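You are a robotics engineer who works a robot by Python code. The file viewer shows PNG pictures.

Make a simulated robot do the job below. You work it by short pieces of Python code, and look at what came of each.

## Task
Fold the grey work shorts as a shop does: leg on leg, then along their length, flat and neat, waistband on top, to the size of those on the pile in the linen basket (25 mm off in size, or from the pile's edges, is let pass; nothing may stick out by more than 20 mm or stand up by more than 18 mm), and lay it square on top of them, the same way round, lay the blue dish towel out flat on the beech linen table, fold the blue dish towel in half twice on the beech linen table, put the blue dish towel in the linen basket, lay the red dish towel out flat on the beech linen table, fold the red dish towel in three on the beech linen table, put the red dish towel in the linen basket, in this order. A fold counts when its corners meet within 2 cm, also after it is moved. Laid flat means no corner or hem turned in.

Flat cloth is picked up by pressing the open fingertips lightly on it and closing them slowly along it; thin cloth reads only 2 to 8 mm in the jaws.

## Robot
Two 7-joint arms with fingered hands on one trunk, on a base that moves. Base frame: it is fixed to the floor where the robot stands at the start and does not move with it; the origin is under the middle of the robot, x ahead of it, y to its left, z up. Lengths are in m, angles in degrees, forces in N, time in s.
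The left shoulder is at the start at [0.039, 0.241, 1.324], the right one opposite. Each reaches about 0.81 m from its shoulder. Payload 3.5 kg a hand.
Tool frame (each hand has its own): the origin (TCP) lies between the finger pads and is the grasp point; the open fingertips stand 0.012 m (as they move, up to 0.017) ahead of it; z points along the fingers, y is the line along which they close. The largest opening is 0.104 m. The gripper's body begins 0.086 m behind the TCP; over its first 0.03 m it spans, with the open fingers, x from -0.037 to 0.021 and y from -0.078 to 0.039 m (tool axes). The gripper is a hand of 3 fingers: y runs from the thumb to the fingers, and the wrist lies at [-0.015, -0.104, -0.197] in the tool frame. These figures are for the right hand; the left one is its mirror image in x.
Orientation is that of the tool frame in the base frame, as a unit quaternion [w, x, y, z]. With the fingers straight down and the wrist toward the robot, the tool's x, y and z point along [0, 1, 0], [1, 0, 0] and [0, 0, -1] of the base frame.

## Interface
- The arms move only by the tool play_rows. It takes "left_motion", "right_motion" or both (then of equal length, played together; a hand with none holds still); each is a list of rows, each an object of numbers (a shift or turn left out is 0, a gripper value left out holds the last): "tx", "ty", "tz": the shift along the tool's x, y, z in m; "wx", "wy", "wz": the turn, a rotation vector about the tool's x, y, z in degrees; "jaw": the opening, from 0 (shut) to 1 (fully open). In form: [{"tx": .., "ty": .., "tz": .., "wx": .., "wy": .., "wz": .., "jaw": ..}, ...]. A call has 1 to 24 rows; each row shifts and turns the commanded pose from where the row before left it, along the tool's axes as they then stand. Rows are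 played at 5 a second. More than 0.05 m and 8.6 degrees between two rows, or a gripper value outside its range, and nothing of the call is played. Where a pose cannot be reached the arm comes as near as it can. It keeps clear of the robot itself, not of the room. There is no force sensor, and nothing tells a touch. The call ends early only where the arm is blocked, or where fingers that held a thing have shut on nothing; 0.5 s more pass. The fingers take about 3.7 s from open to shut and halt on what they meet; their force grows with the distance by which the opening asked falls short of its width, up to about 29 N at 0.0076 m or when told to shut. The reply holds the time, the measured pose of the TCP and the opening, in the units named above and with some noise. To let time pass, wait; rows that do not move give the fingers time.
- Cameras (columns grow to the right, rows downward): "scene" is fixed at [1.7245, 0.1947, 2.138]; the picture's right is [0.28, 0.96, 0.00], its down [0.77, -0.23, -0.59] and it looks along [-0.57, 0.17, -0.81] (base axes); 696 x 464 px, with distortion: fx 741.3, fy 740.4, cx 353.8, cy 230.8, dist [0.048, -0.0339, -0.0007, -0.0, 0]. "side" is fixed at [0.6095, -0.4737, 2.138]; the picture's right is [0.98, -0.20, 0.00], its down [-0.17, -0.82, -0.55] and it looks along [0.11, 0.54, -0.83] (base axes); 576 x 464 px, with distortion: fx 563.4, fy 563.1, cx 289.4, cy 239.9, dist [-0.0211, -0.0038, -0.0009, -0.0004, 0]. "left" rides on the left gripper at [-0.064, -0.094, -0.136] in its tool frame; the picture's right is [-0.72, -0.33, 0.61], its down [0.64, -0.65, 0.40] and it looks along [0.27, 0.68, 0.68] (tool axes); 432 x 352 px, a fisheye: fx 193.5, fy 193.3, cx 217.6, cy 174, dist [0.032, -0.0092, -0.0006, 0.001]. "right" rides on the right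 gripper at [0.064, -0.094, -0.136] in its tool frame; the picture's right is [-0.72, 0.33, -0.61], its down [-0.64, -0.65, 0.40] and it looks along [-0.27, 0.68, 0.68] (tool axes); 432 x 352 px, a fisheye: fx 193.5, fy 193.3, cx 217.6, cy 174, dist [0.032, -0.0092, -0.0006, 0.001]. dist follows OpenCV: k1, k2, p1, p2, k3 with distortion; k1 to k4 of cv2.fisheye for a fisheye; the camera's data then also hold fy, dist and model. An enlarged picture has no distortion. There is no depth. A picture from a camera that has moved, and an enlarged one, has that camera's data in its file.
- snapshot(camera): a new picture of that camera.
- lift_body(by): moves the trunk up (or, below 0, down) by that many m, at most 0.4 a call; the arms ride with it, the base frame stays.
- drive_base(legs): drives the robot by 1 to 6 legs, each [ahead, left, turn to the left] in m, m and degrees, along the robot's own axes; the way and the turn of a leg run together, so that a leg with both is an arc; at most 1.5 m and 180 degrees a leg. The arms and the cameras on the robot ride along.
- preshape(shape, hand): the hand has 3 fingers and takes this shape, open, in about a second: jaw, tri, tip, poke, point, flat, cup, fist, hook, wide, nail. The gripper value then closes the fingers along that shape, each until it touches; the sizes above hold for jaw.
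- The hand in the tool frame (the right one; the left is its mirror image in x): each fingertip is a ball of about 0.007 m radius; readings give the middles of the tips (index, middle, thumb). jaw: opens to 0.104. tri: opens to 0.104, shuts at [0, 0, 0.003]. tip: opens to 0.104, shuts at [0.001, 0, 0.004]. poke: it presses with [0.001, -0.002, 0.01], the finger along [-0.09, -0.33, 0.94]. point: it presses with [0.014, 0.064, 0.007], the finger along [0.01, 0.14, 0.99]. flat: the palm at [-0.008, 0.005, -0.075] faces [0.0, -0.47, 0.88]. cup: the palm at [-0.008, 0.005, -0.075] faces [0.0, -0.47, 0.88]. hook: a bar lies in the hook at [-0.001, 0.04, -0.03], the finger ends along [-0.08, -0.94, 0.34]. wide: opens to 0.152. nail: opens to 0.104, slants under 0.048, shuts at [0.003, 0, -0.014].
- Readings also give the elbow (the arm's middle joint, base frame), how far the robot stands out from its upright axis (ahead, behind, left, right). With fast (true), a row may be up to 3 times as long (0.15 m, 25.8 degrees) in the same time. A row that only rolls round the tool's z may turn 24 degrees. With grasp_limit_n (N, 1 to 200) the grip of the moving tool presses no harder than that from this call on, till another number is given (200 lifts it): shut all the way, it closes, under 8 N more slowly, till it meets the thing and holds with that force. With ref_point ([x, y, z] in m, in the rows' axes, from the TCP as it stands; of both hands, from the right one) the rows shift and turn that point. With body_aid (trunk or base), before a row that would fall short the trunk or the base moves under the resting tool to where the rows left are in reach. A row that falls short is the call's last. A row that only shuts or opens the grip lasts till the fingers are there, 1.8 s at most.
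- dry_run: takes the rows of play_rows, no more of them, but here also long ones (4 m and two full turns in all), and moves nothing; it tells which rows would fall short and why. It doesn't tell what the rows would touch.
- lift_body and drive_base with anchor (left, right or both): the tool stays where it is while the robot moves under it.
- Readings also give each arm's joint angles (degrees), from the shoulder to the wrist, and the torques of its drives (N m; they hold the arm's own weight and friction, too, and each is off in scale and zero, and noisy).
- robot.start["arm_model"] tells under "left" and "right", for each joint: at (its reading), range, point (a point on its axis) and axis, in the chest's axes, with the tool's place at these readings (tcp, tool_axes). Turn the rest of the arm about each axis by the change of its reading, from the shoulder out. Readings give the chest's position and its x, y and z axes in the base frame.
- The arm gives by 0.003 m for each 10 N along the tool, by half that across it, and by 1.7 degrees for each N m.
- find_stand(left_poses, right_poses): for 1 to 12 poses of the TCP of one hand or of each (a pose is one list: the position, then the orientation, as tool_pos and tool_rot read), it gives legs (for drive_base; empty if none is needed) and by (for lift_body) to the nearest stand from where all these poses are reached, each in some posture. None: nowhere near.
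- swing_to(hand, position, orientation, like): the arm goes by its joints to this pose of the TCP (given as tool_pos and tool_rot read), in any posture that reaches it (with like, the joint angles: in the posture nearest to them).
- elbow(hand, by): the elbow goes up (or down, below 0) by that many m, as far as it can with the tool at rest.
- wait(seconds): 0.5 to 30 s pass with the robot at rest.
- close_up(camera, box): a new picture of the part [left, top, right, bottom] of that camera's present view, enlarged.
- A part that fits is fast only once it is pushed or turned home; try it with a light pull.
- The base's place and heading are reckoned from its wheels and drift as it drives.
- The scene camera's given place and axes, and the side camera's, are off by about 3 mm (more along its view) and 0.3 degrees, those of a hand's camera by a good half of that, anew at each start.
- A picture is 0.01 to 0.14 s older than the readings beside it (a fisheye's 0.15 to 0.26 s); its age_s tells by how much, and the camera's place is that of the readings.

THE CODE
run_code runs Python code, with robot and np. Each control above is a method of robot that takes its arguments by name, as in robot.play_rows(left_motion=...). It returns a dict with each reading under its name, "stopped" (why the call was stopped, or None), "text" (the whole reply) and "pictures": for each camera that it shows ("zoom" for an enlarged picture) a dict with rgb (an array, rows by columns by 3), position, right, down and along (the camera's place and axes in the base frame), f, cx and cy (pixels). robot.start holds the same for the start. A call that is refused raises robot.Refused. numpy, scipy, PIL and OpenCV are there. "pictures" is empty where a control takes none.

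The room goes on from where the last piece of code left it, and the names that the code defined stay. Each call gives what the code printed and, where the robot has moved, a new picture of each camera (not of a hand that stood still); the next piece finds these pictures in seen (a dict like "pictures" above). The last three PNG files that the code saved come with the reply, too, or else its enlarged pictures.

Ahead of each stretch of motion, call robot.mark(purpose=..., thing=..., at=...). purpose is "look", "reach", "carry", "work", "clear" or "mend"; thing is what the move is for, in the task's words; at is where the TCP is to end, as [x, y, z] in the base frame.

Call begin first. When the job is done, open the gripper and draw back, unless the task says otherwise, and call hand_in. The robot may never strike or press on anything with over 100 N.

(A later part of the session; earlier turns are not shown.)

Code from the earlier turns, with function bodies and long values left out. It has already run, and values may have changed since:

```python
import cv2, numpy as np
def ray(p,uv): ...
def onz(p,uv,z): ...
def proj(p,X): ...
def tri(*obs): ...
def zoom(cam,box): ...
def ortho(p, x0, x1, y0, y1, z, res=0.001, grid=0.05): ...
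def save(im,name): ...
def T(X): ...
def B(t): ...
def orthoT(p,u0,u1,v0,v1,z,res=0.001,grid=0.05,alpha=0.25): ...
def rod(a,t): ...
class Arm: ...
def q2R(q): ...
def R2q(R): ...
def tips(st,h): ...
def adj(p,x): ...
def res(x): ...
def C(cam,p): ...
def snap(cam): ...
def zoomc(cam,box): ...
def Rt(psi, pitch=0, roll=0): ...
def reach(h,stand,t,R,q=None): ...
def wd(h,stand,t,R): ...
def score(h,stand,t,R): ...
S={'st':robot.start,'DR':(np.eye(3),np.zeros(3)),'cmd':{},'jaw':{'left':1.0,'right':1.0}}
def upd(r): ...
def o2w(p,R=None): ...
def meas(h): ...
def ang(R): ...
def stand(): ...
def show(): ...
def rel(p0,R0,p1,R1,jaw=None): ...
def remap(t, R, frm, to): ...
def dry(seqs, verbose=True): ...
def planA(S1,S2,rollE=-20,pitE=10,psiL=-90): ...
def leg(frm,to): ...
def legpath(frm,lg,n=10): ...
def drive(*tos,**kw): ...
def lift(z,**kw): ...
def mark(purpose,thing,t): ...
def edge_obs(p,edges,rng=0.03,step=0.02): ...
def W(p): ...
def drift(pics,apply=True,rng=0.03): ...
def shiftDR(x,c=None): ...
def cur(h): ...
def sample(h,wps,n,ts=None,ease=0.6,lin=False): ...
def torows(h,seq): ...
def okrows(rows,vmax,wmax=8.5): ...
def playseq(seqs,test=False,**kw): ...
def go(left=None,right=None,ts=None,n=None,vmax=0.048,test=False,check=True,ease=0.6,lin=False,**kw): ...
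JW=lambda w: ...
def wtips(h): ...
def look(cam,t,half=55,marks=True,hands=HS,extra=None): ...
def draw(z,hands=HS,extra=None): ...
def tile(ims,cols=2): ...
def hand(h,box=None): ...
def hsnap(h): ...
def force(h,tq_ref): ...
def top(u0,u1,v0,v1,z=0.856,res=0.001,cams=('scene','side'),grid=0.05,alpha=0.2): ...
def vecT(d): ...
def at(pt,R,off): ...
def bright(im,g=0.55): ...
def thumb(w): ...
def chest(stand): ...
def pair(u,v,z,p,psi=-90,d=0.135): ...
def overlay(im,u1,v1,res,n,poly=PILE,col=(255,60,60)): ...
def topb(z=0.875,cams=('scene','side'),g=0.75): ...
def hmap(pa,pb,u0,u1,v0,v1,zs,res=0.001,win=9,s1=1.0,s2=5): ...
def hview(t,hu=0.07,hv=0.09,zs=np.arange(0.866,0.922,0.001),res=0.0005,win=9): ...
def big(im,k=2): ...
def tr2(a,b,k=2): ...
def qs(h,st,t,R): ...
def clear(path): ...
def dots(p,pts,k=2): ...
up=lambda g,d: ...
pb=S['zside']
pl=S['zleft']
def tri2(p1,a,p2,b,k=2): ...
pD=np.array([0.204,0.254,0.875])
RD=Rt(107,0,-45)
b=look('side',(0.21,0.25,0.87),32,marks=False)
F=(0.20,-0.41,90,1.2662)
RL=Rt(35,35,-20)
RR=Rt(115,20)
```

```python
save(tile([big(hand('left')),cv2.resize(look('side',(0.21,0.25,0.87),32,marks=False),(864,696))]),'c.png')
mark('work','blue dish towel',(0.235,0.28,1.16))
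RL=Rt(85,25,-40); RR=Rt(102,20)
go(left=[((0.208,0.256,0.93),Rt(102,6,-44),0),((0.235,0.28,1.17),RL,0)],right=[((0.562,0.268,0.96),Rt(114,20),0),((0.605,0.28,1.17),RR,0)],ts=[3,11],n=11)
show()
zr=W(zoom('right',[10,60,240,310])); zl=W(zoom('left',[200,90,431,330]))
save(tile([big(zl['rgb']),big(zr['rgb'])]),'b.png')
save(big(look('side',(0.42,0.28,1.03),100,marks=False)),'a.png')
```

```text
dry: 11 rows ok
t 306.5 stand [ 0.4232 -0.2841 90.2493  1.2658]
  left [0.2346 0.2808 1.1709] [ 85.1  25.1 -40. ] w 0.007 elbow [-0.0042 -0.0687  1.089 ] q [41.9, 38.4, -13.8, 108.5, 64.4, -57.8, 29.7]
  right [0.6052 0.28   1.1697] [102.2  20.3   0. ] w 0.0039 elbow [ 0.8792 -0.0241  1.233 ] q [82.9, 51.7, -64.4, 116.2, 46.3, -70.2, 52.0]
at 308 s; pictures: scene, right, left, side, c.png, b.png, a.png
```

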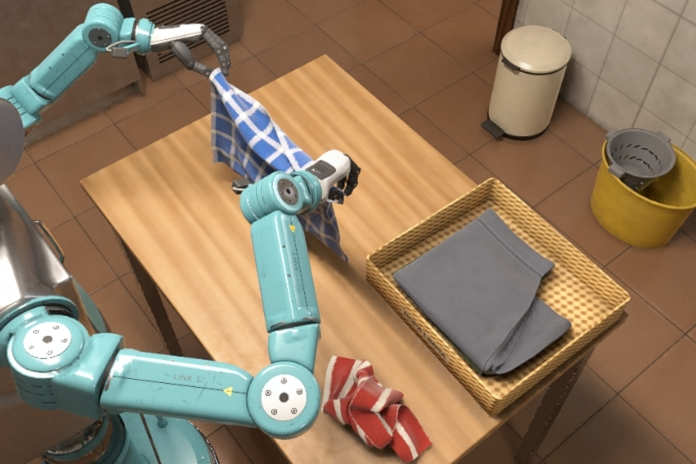

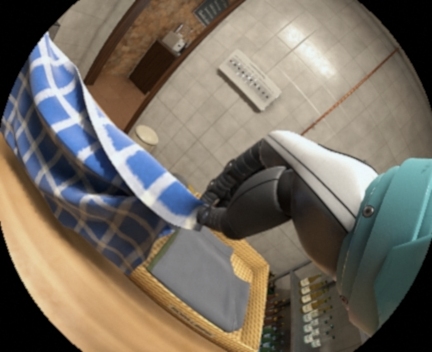

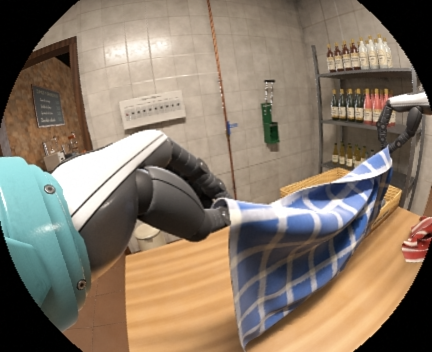

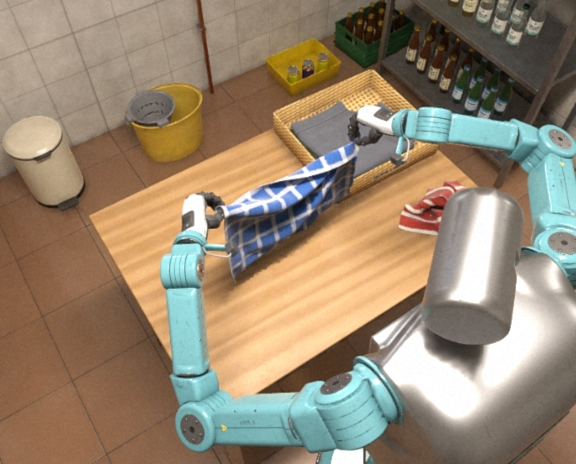

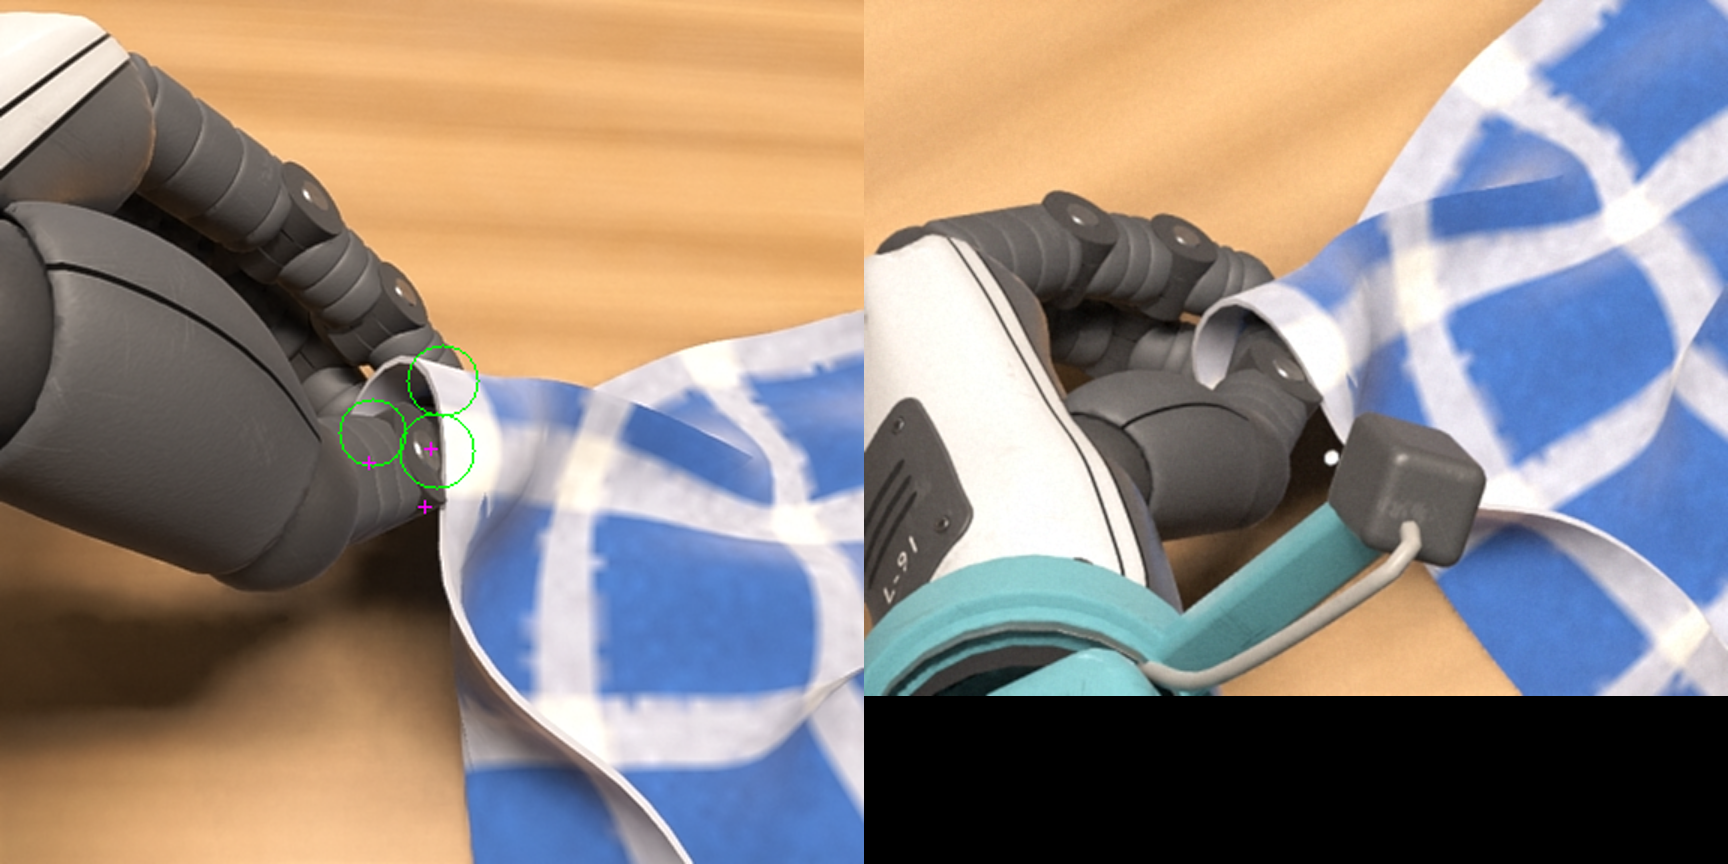

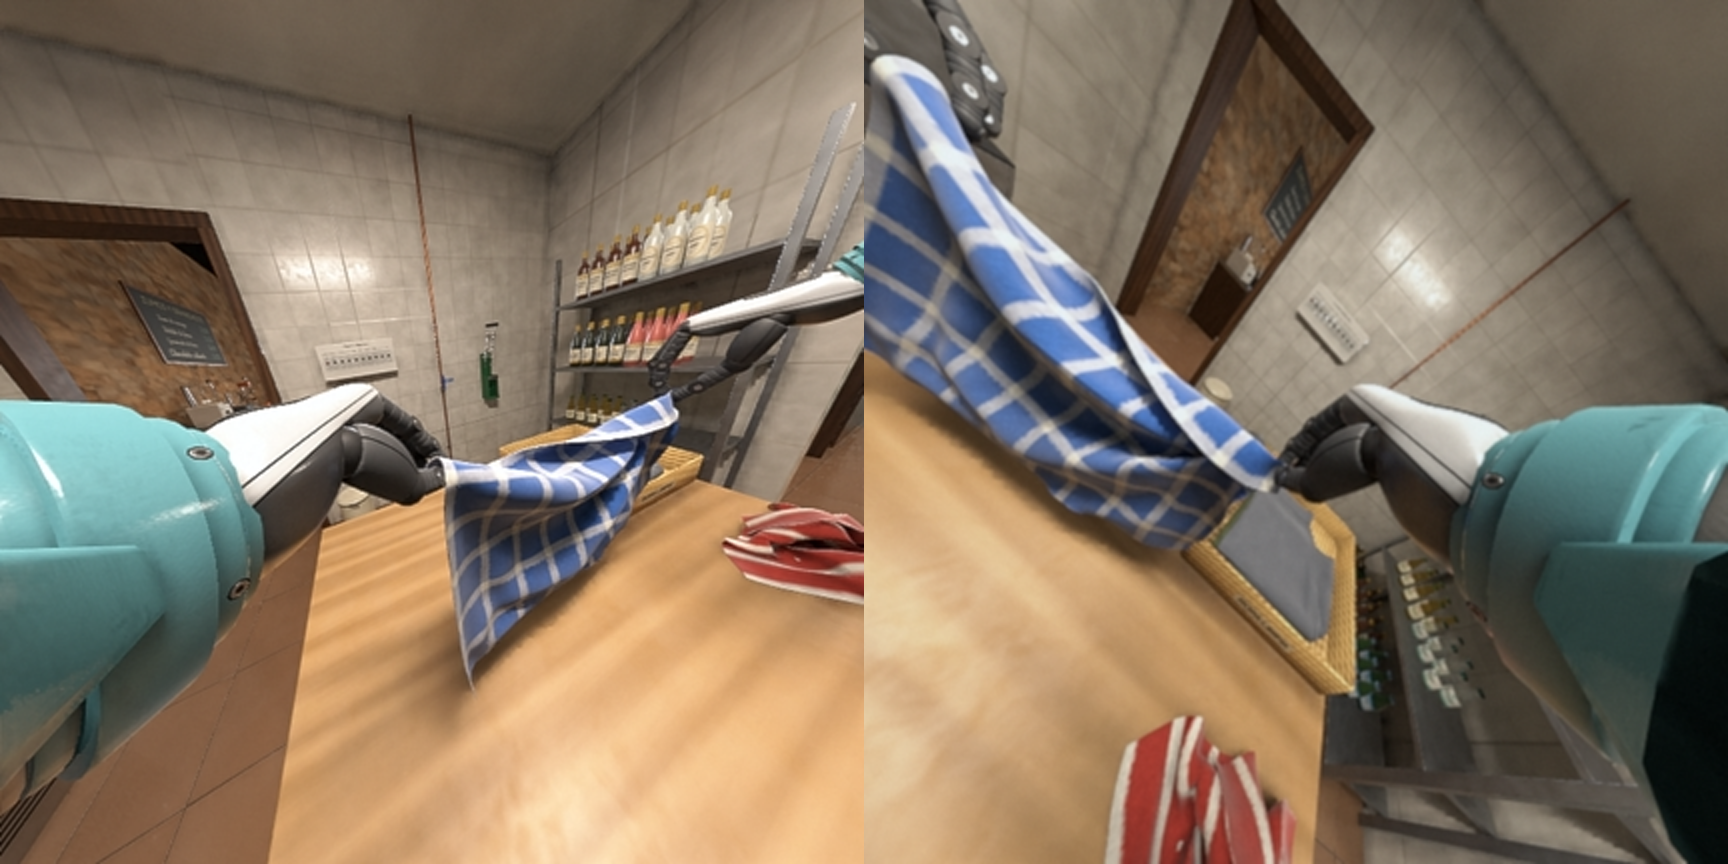

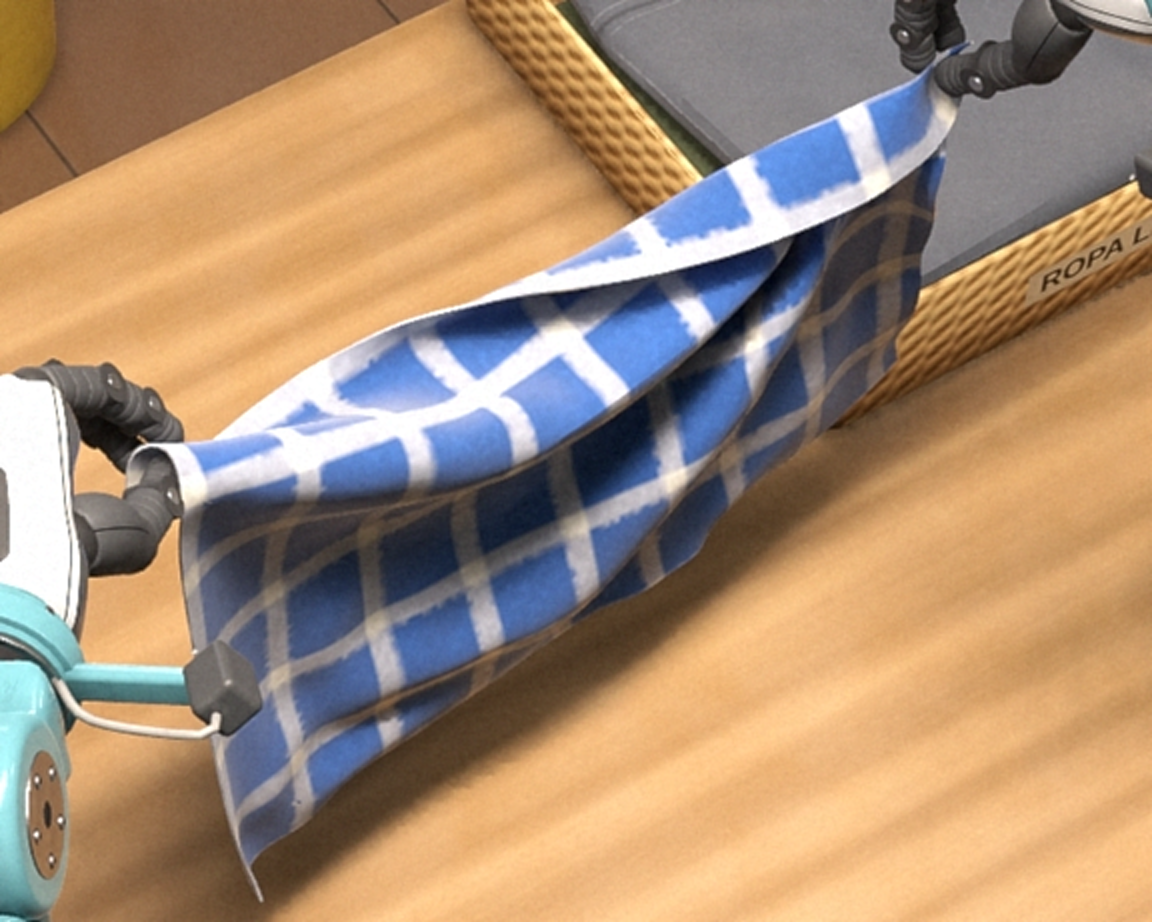

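```python
mark('work','blue dish towel',(0.035,0.32,0.88))
drive((0.225,-0.625,90))
x=drift([hsnap('left'),hsnap('right')]); show()
RL=Rt(88,22,-42); RR=Rt(100,0)
r=dry({'left':[(None,(0.036,-0.05,0.94),RL)],'right':[(None,(0.414,-0.05,0.94),RR)]})
```

```text
drift [0.008  0.0034] 0.1681408734090971 n 85 inl [(0.0, 36), (0.9955, 11), (-0.003, 36), (0.6935, 0)]
t 311.1 stand [ 0.2382 -0.6159 90.3174  1.2658]
  left [ 0.0506 -0.0533  1.1706] [ 85.1  25.1 -40.4] w 0.007 elbow [-0.1888 -0.4026  1.088 ] q [41.7, 38.3, -13.8, 108.5, 64.4, -57.7, 29.7]
  right [ 0.421  -0.0557  1.1697] [102.   20.4   0.1] w 0.0039 elbow [ 0.6941 -0.3605  1.233 ] q [82.9, 51.7, -64.4, 116.2, 46.2, -70.2, 52.1]
every row is in reach
left fingertips at the last pose, as now bent (base frame): [[0.56, -0.144, 0.945], [0.546, -0.143, 0.935], [0.557, -0.156, 0.937]]
right fingertips at the last pose, as now bent (base frame): [[0.908, -0.034, 0.936], [0.923, -0.027, 0.937], [0.919, -0.045, 0.938]]
at 312 s; pictures: scene, right, left, side
```

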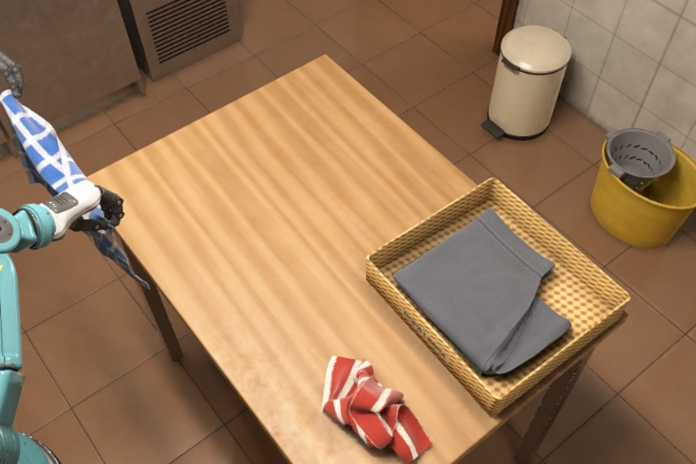

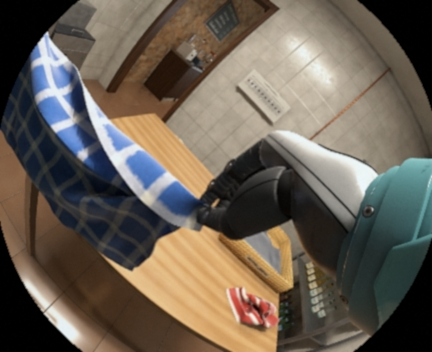

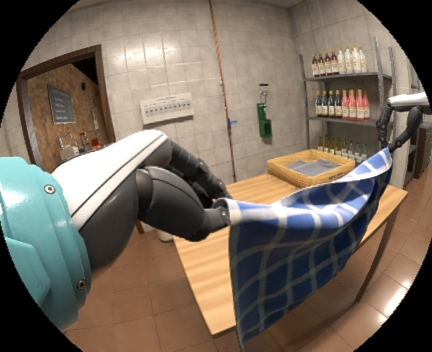

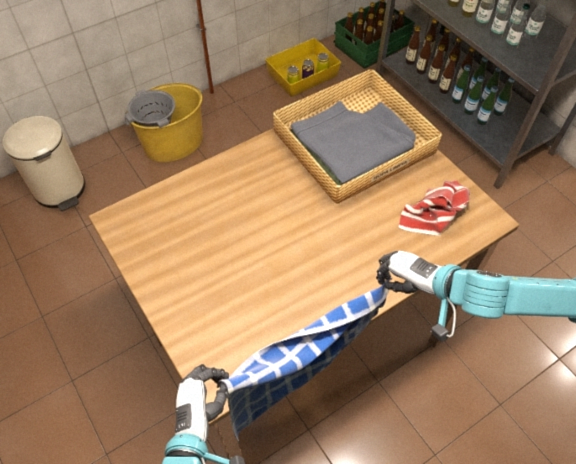

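```python
go(left=[((0.042,-0.05,0.93),RL,0)],right=[((0.420,-0.05,0.93),RR,0)],n=8)
s=stand(); drive((s[0],-0.31,90))
x=drift([hsnap('left'),hsnap('right')]); show()
save(big(look('scene',(0.23,0.13,0.88),110,marks=False)),'a.png')
zr=W(zoom('right',[10,60,240,310])); zl=W(zoom('left',[200,110,431,350]))
save(tile([big(zl['rgb']),big(zr['rgb'])]),'b.png')
```

```text
dry: 8 rows ok
drift [ 0.0064 -0.0008] 0.969012606958732 n 49 inl [(0.0, 23), (0.9955, 0), (-0.003, 0), (0.6935, 23)]
t 319.4 stand [ 0.2407 -0.3102 90.8864  1.2654]
  left [0.0427 0.2558 0.9293] [ 88.5  21.8 -41.9] w 0.0066 elbow [-0.1507 -0.1642  1.02  ] q [21.5, 31.1, -17.9, 87.0, 77.2, -32.7, -5.1]
  right [0.4215 0.2603 0.9297] [100.5  -0.1  -0.2] w 0.0039 elbow [ 0.6532 -0.0355  1.153 ] q [66.5, 41.0, -75.4, 93.5, 41.7, -60.0, 48.5]
at 319 s; pictures: scene, right, left, side, a.png, b.png
```

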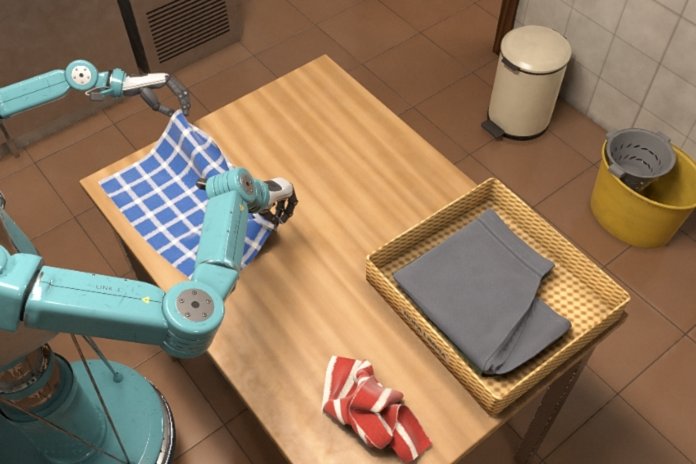

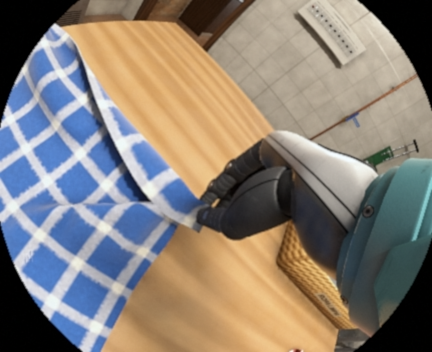

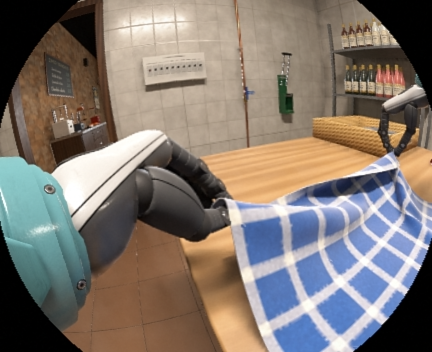

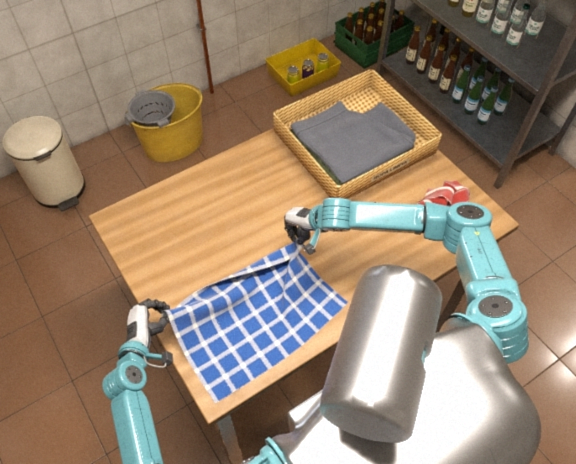

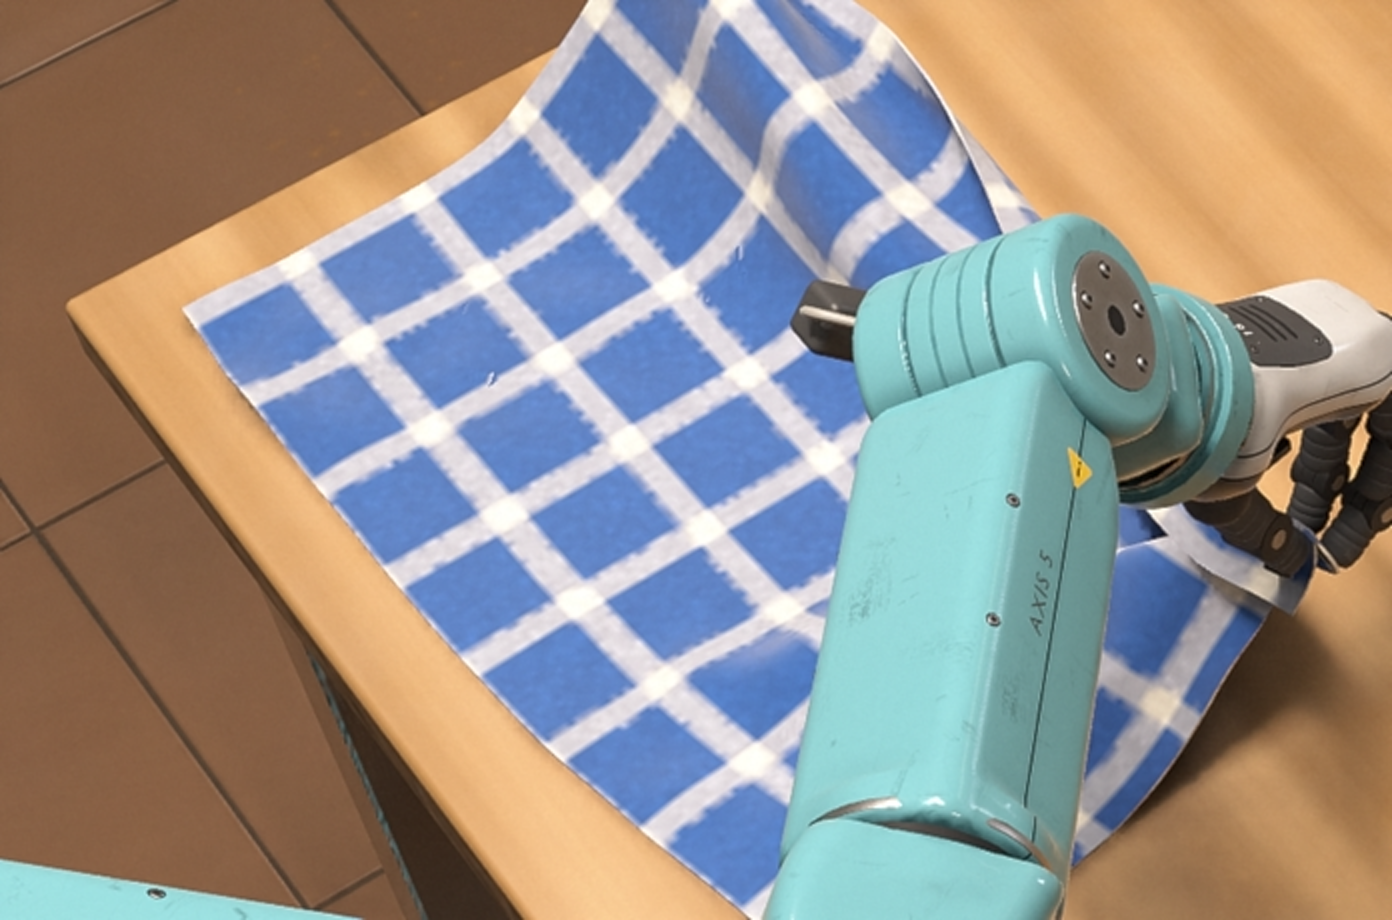

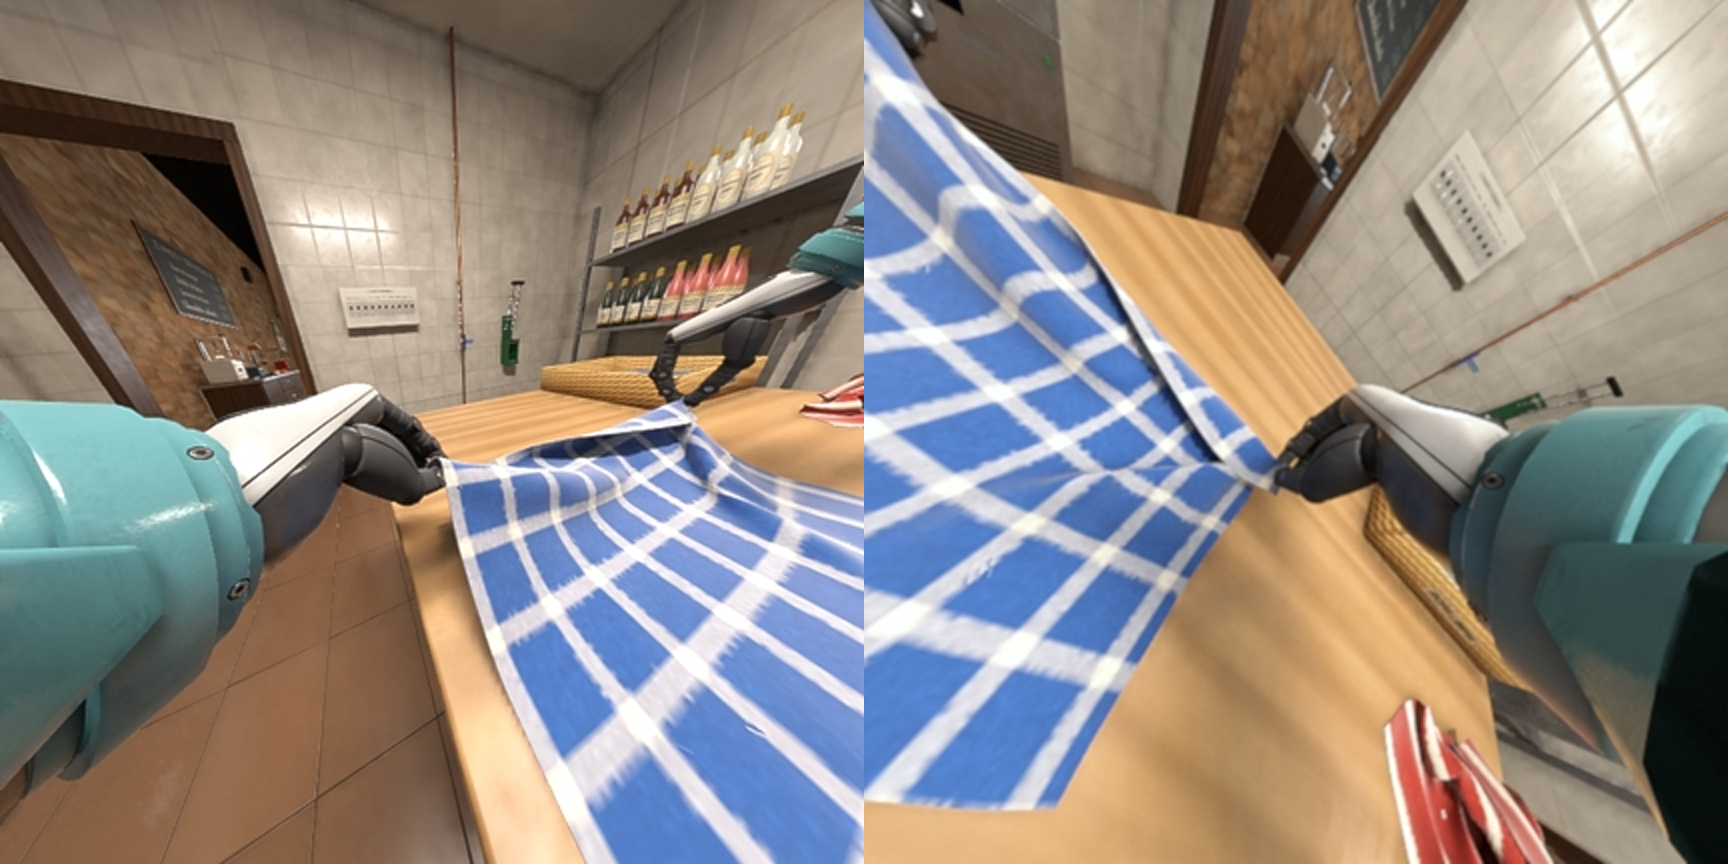

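```python
save(big(look('side',(0.25,0.22,0.89),85,marks=False)),'a.png')
save(big(look('side',(0.38,0.26,0.91),36,marks=False)),'b.png')
save(top(-0.02,0.5,-0.02,0.36,z=0.853,res=0.0006,cams=('side',)),'c.png')
```

```text
at 319 s; pictures: a.png, b.png, c.png
```

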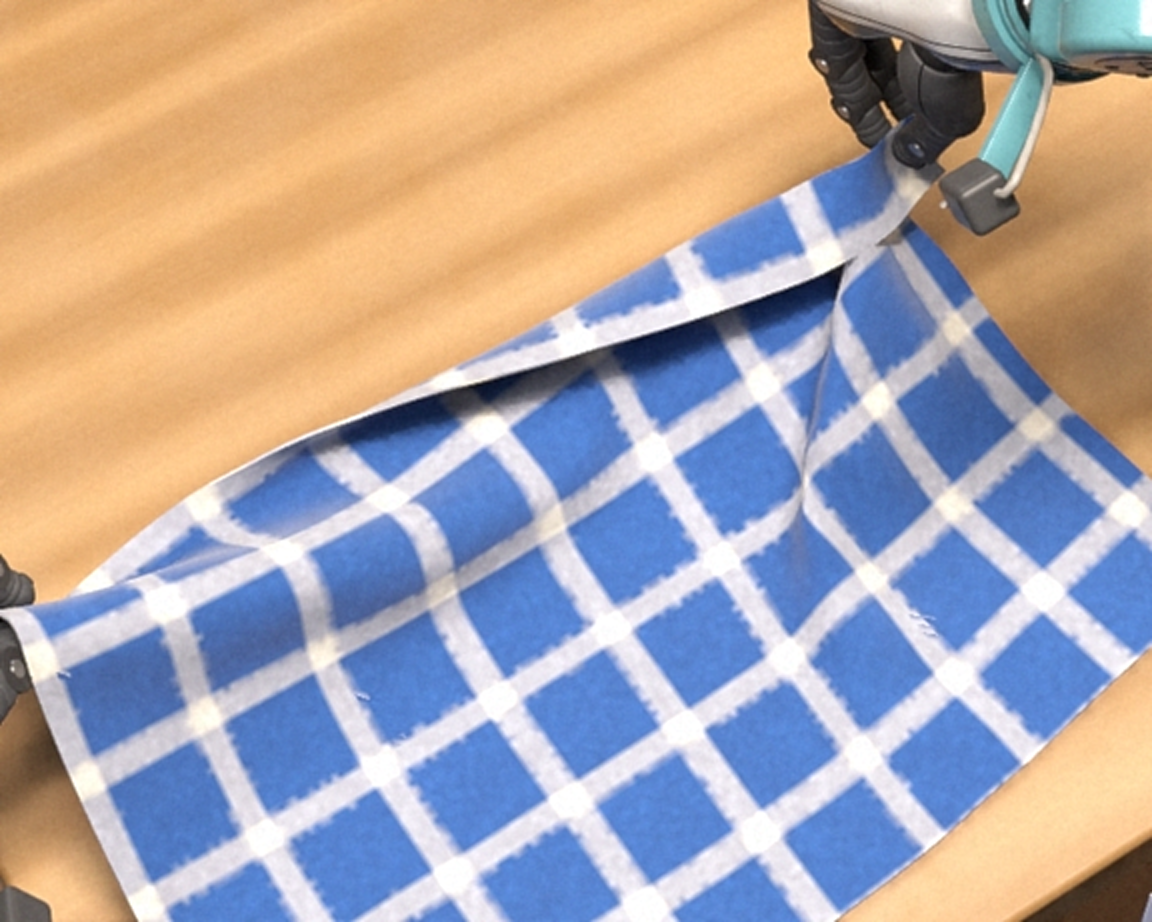

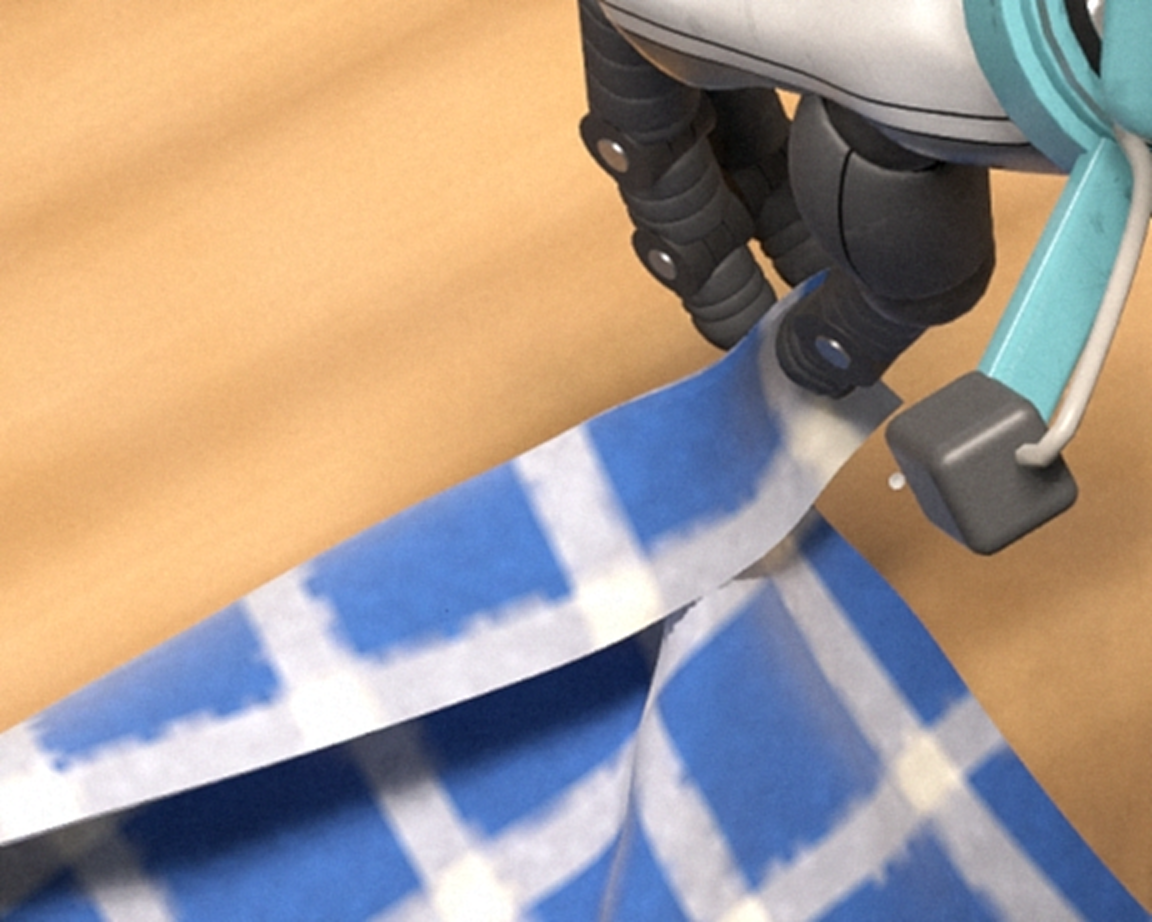

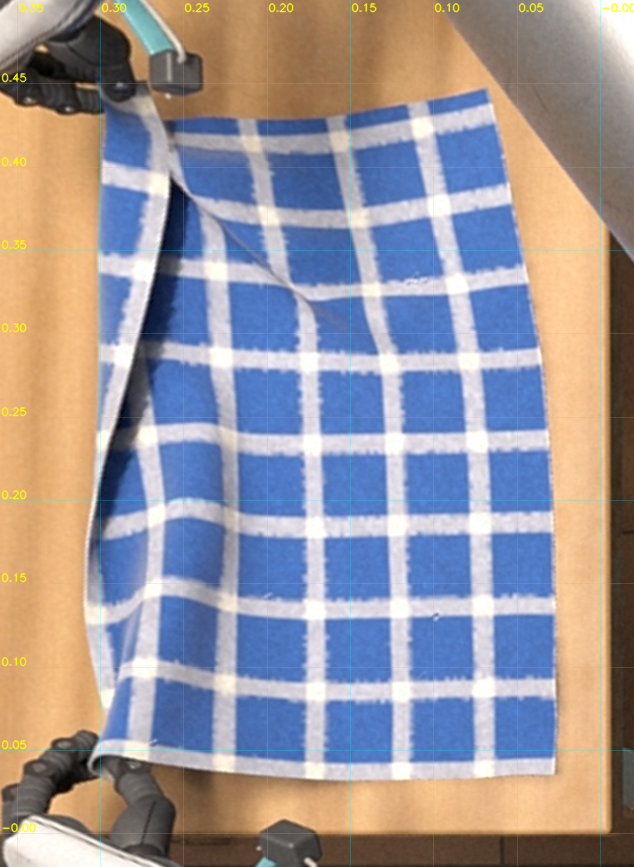

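```python
S['cmd']={}
RR2=Rt(100,-26)
go(left=[((0.042,0.275,0.915),RL,0),((0.042,0.285,0.91),RL,0),((0.042,0.29,0.905),RL,0)],
   right=[((0.422,0.268,0.91),RR2,0),((0.424,0.272,0.91),RR2,JW(0.025)),((0.435,0.275,0.935),Rt(100,-18),JW(0.04))],ts=[4,8,11],n=11,lin=True,ease=0)
show()
save(big(look('side',(0.25,0.22,0.89),85,marks=False)),'a.png')
save(big(look('side',(0.40,0.29,0.87),36,marks=False)),'b.png')
```

```text
dry: 11 rows ok
t 322.1 stand [ 0.2407 -0.3097 90.8864  1.2654]
  left [0.0421 0.2902 0.9049] [ 87.8  21.8 -42. ] w 0.0066 elbow [-0.1251 -0.1299  1.022 ] q [28.3, 25.6, -18.1, 71.9, 86.0, -34.4, -20.2]
  right [0.4353 0.2753 0.9355] [100.1 -18.3  -0.2] w 0.0378 elbow [0.6042 0.0037 1.173 ] q [73.9, 30.3, -74.1, 69.4, 62.2, -71.7, 29.1]
at 322 s; pictures: scene, right, left, side, a.png, b.png
```

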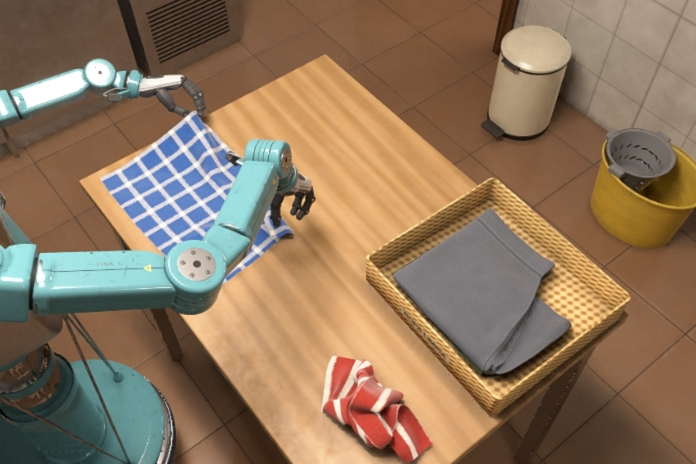

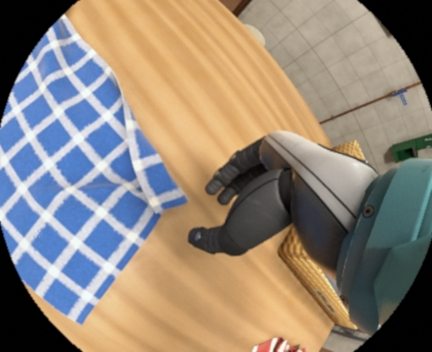

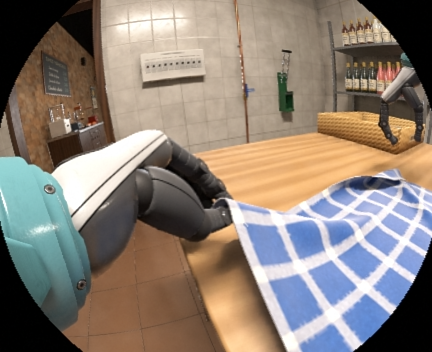

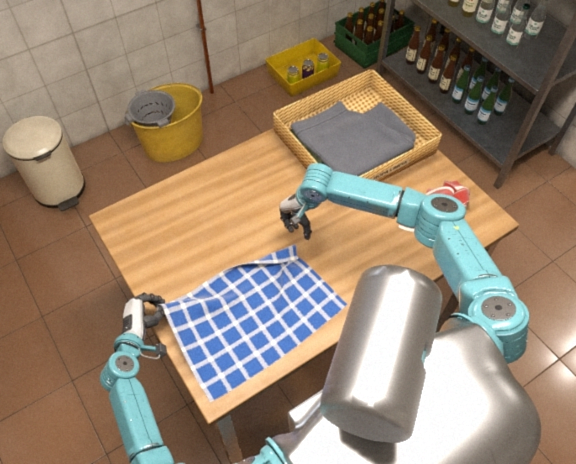

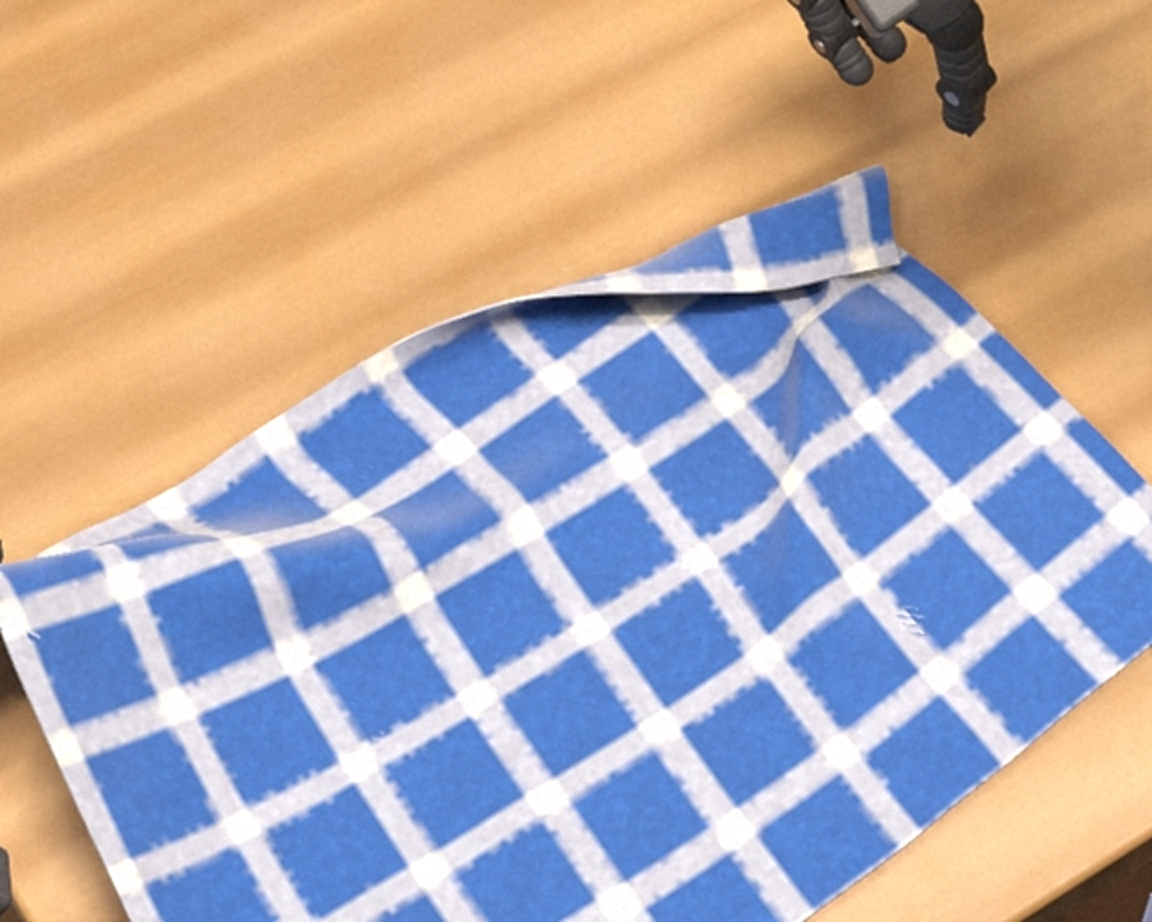

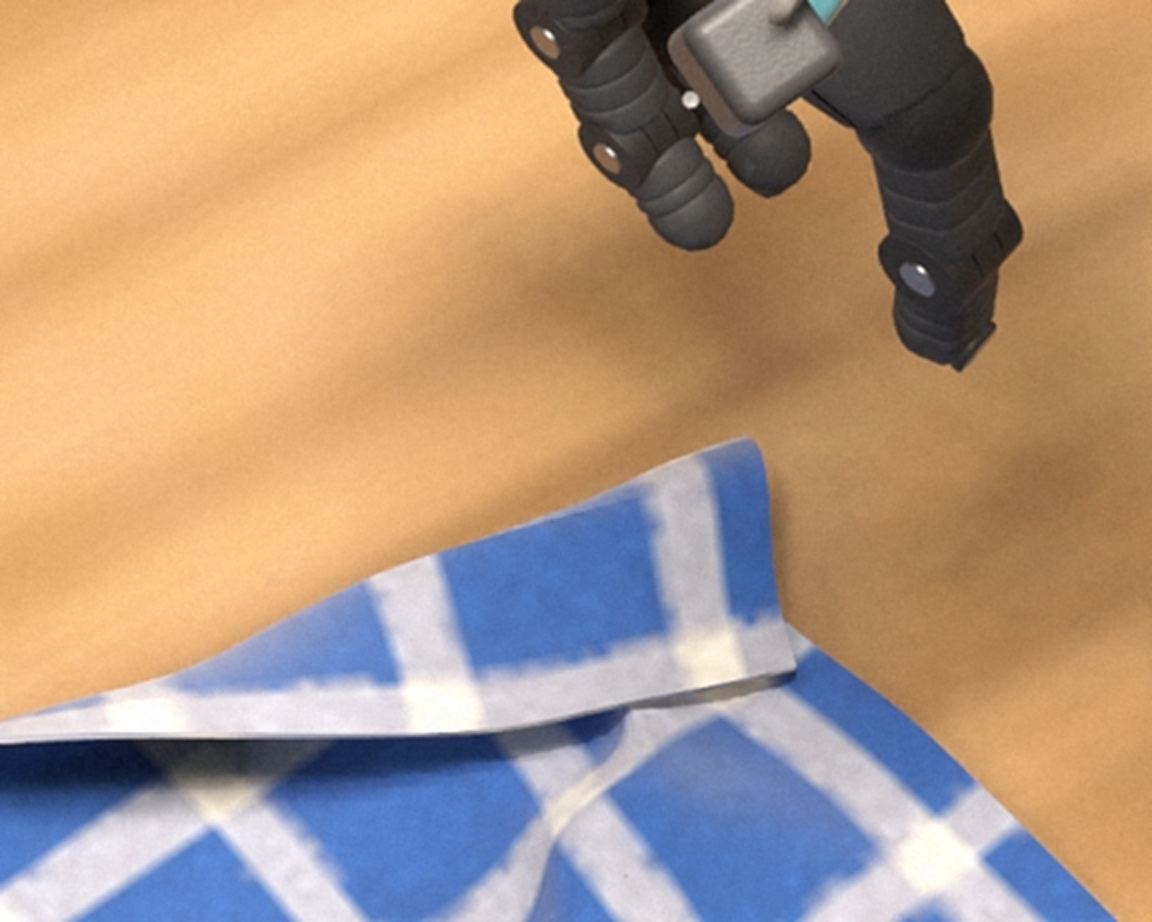

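```python
b=look('side',(0.36,0.28,0.87),45,marks=False); save(big(b),'a.png')
zr=W(zoom('right',[85,80,205,230])); S['zright']=zr; save(big(zr['rgb']),'b.png')
zl=W(zoom('left',[320,150,425,240])); S['zleft']=zl; save(big(zl['rgb']),'c.png')
```

```text
at 322 s; pictures: a.png, b.png, c.png
```

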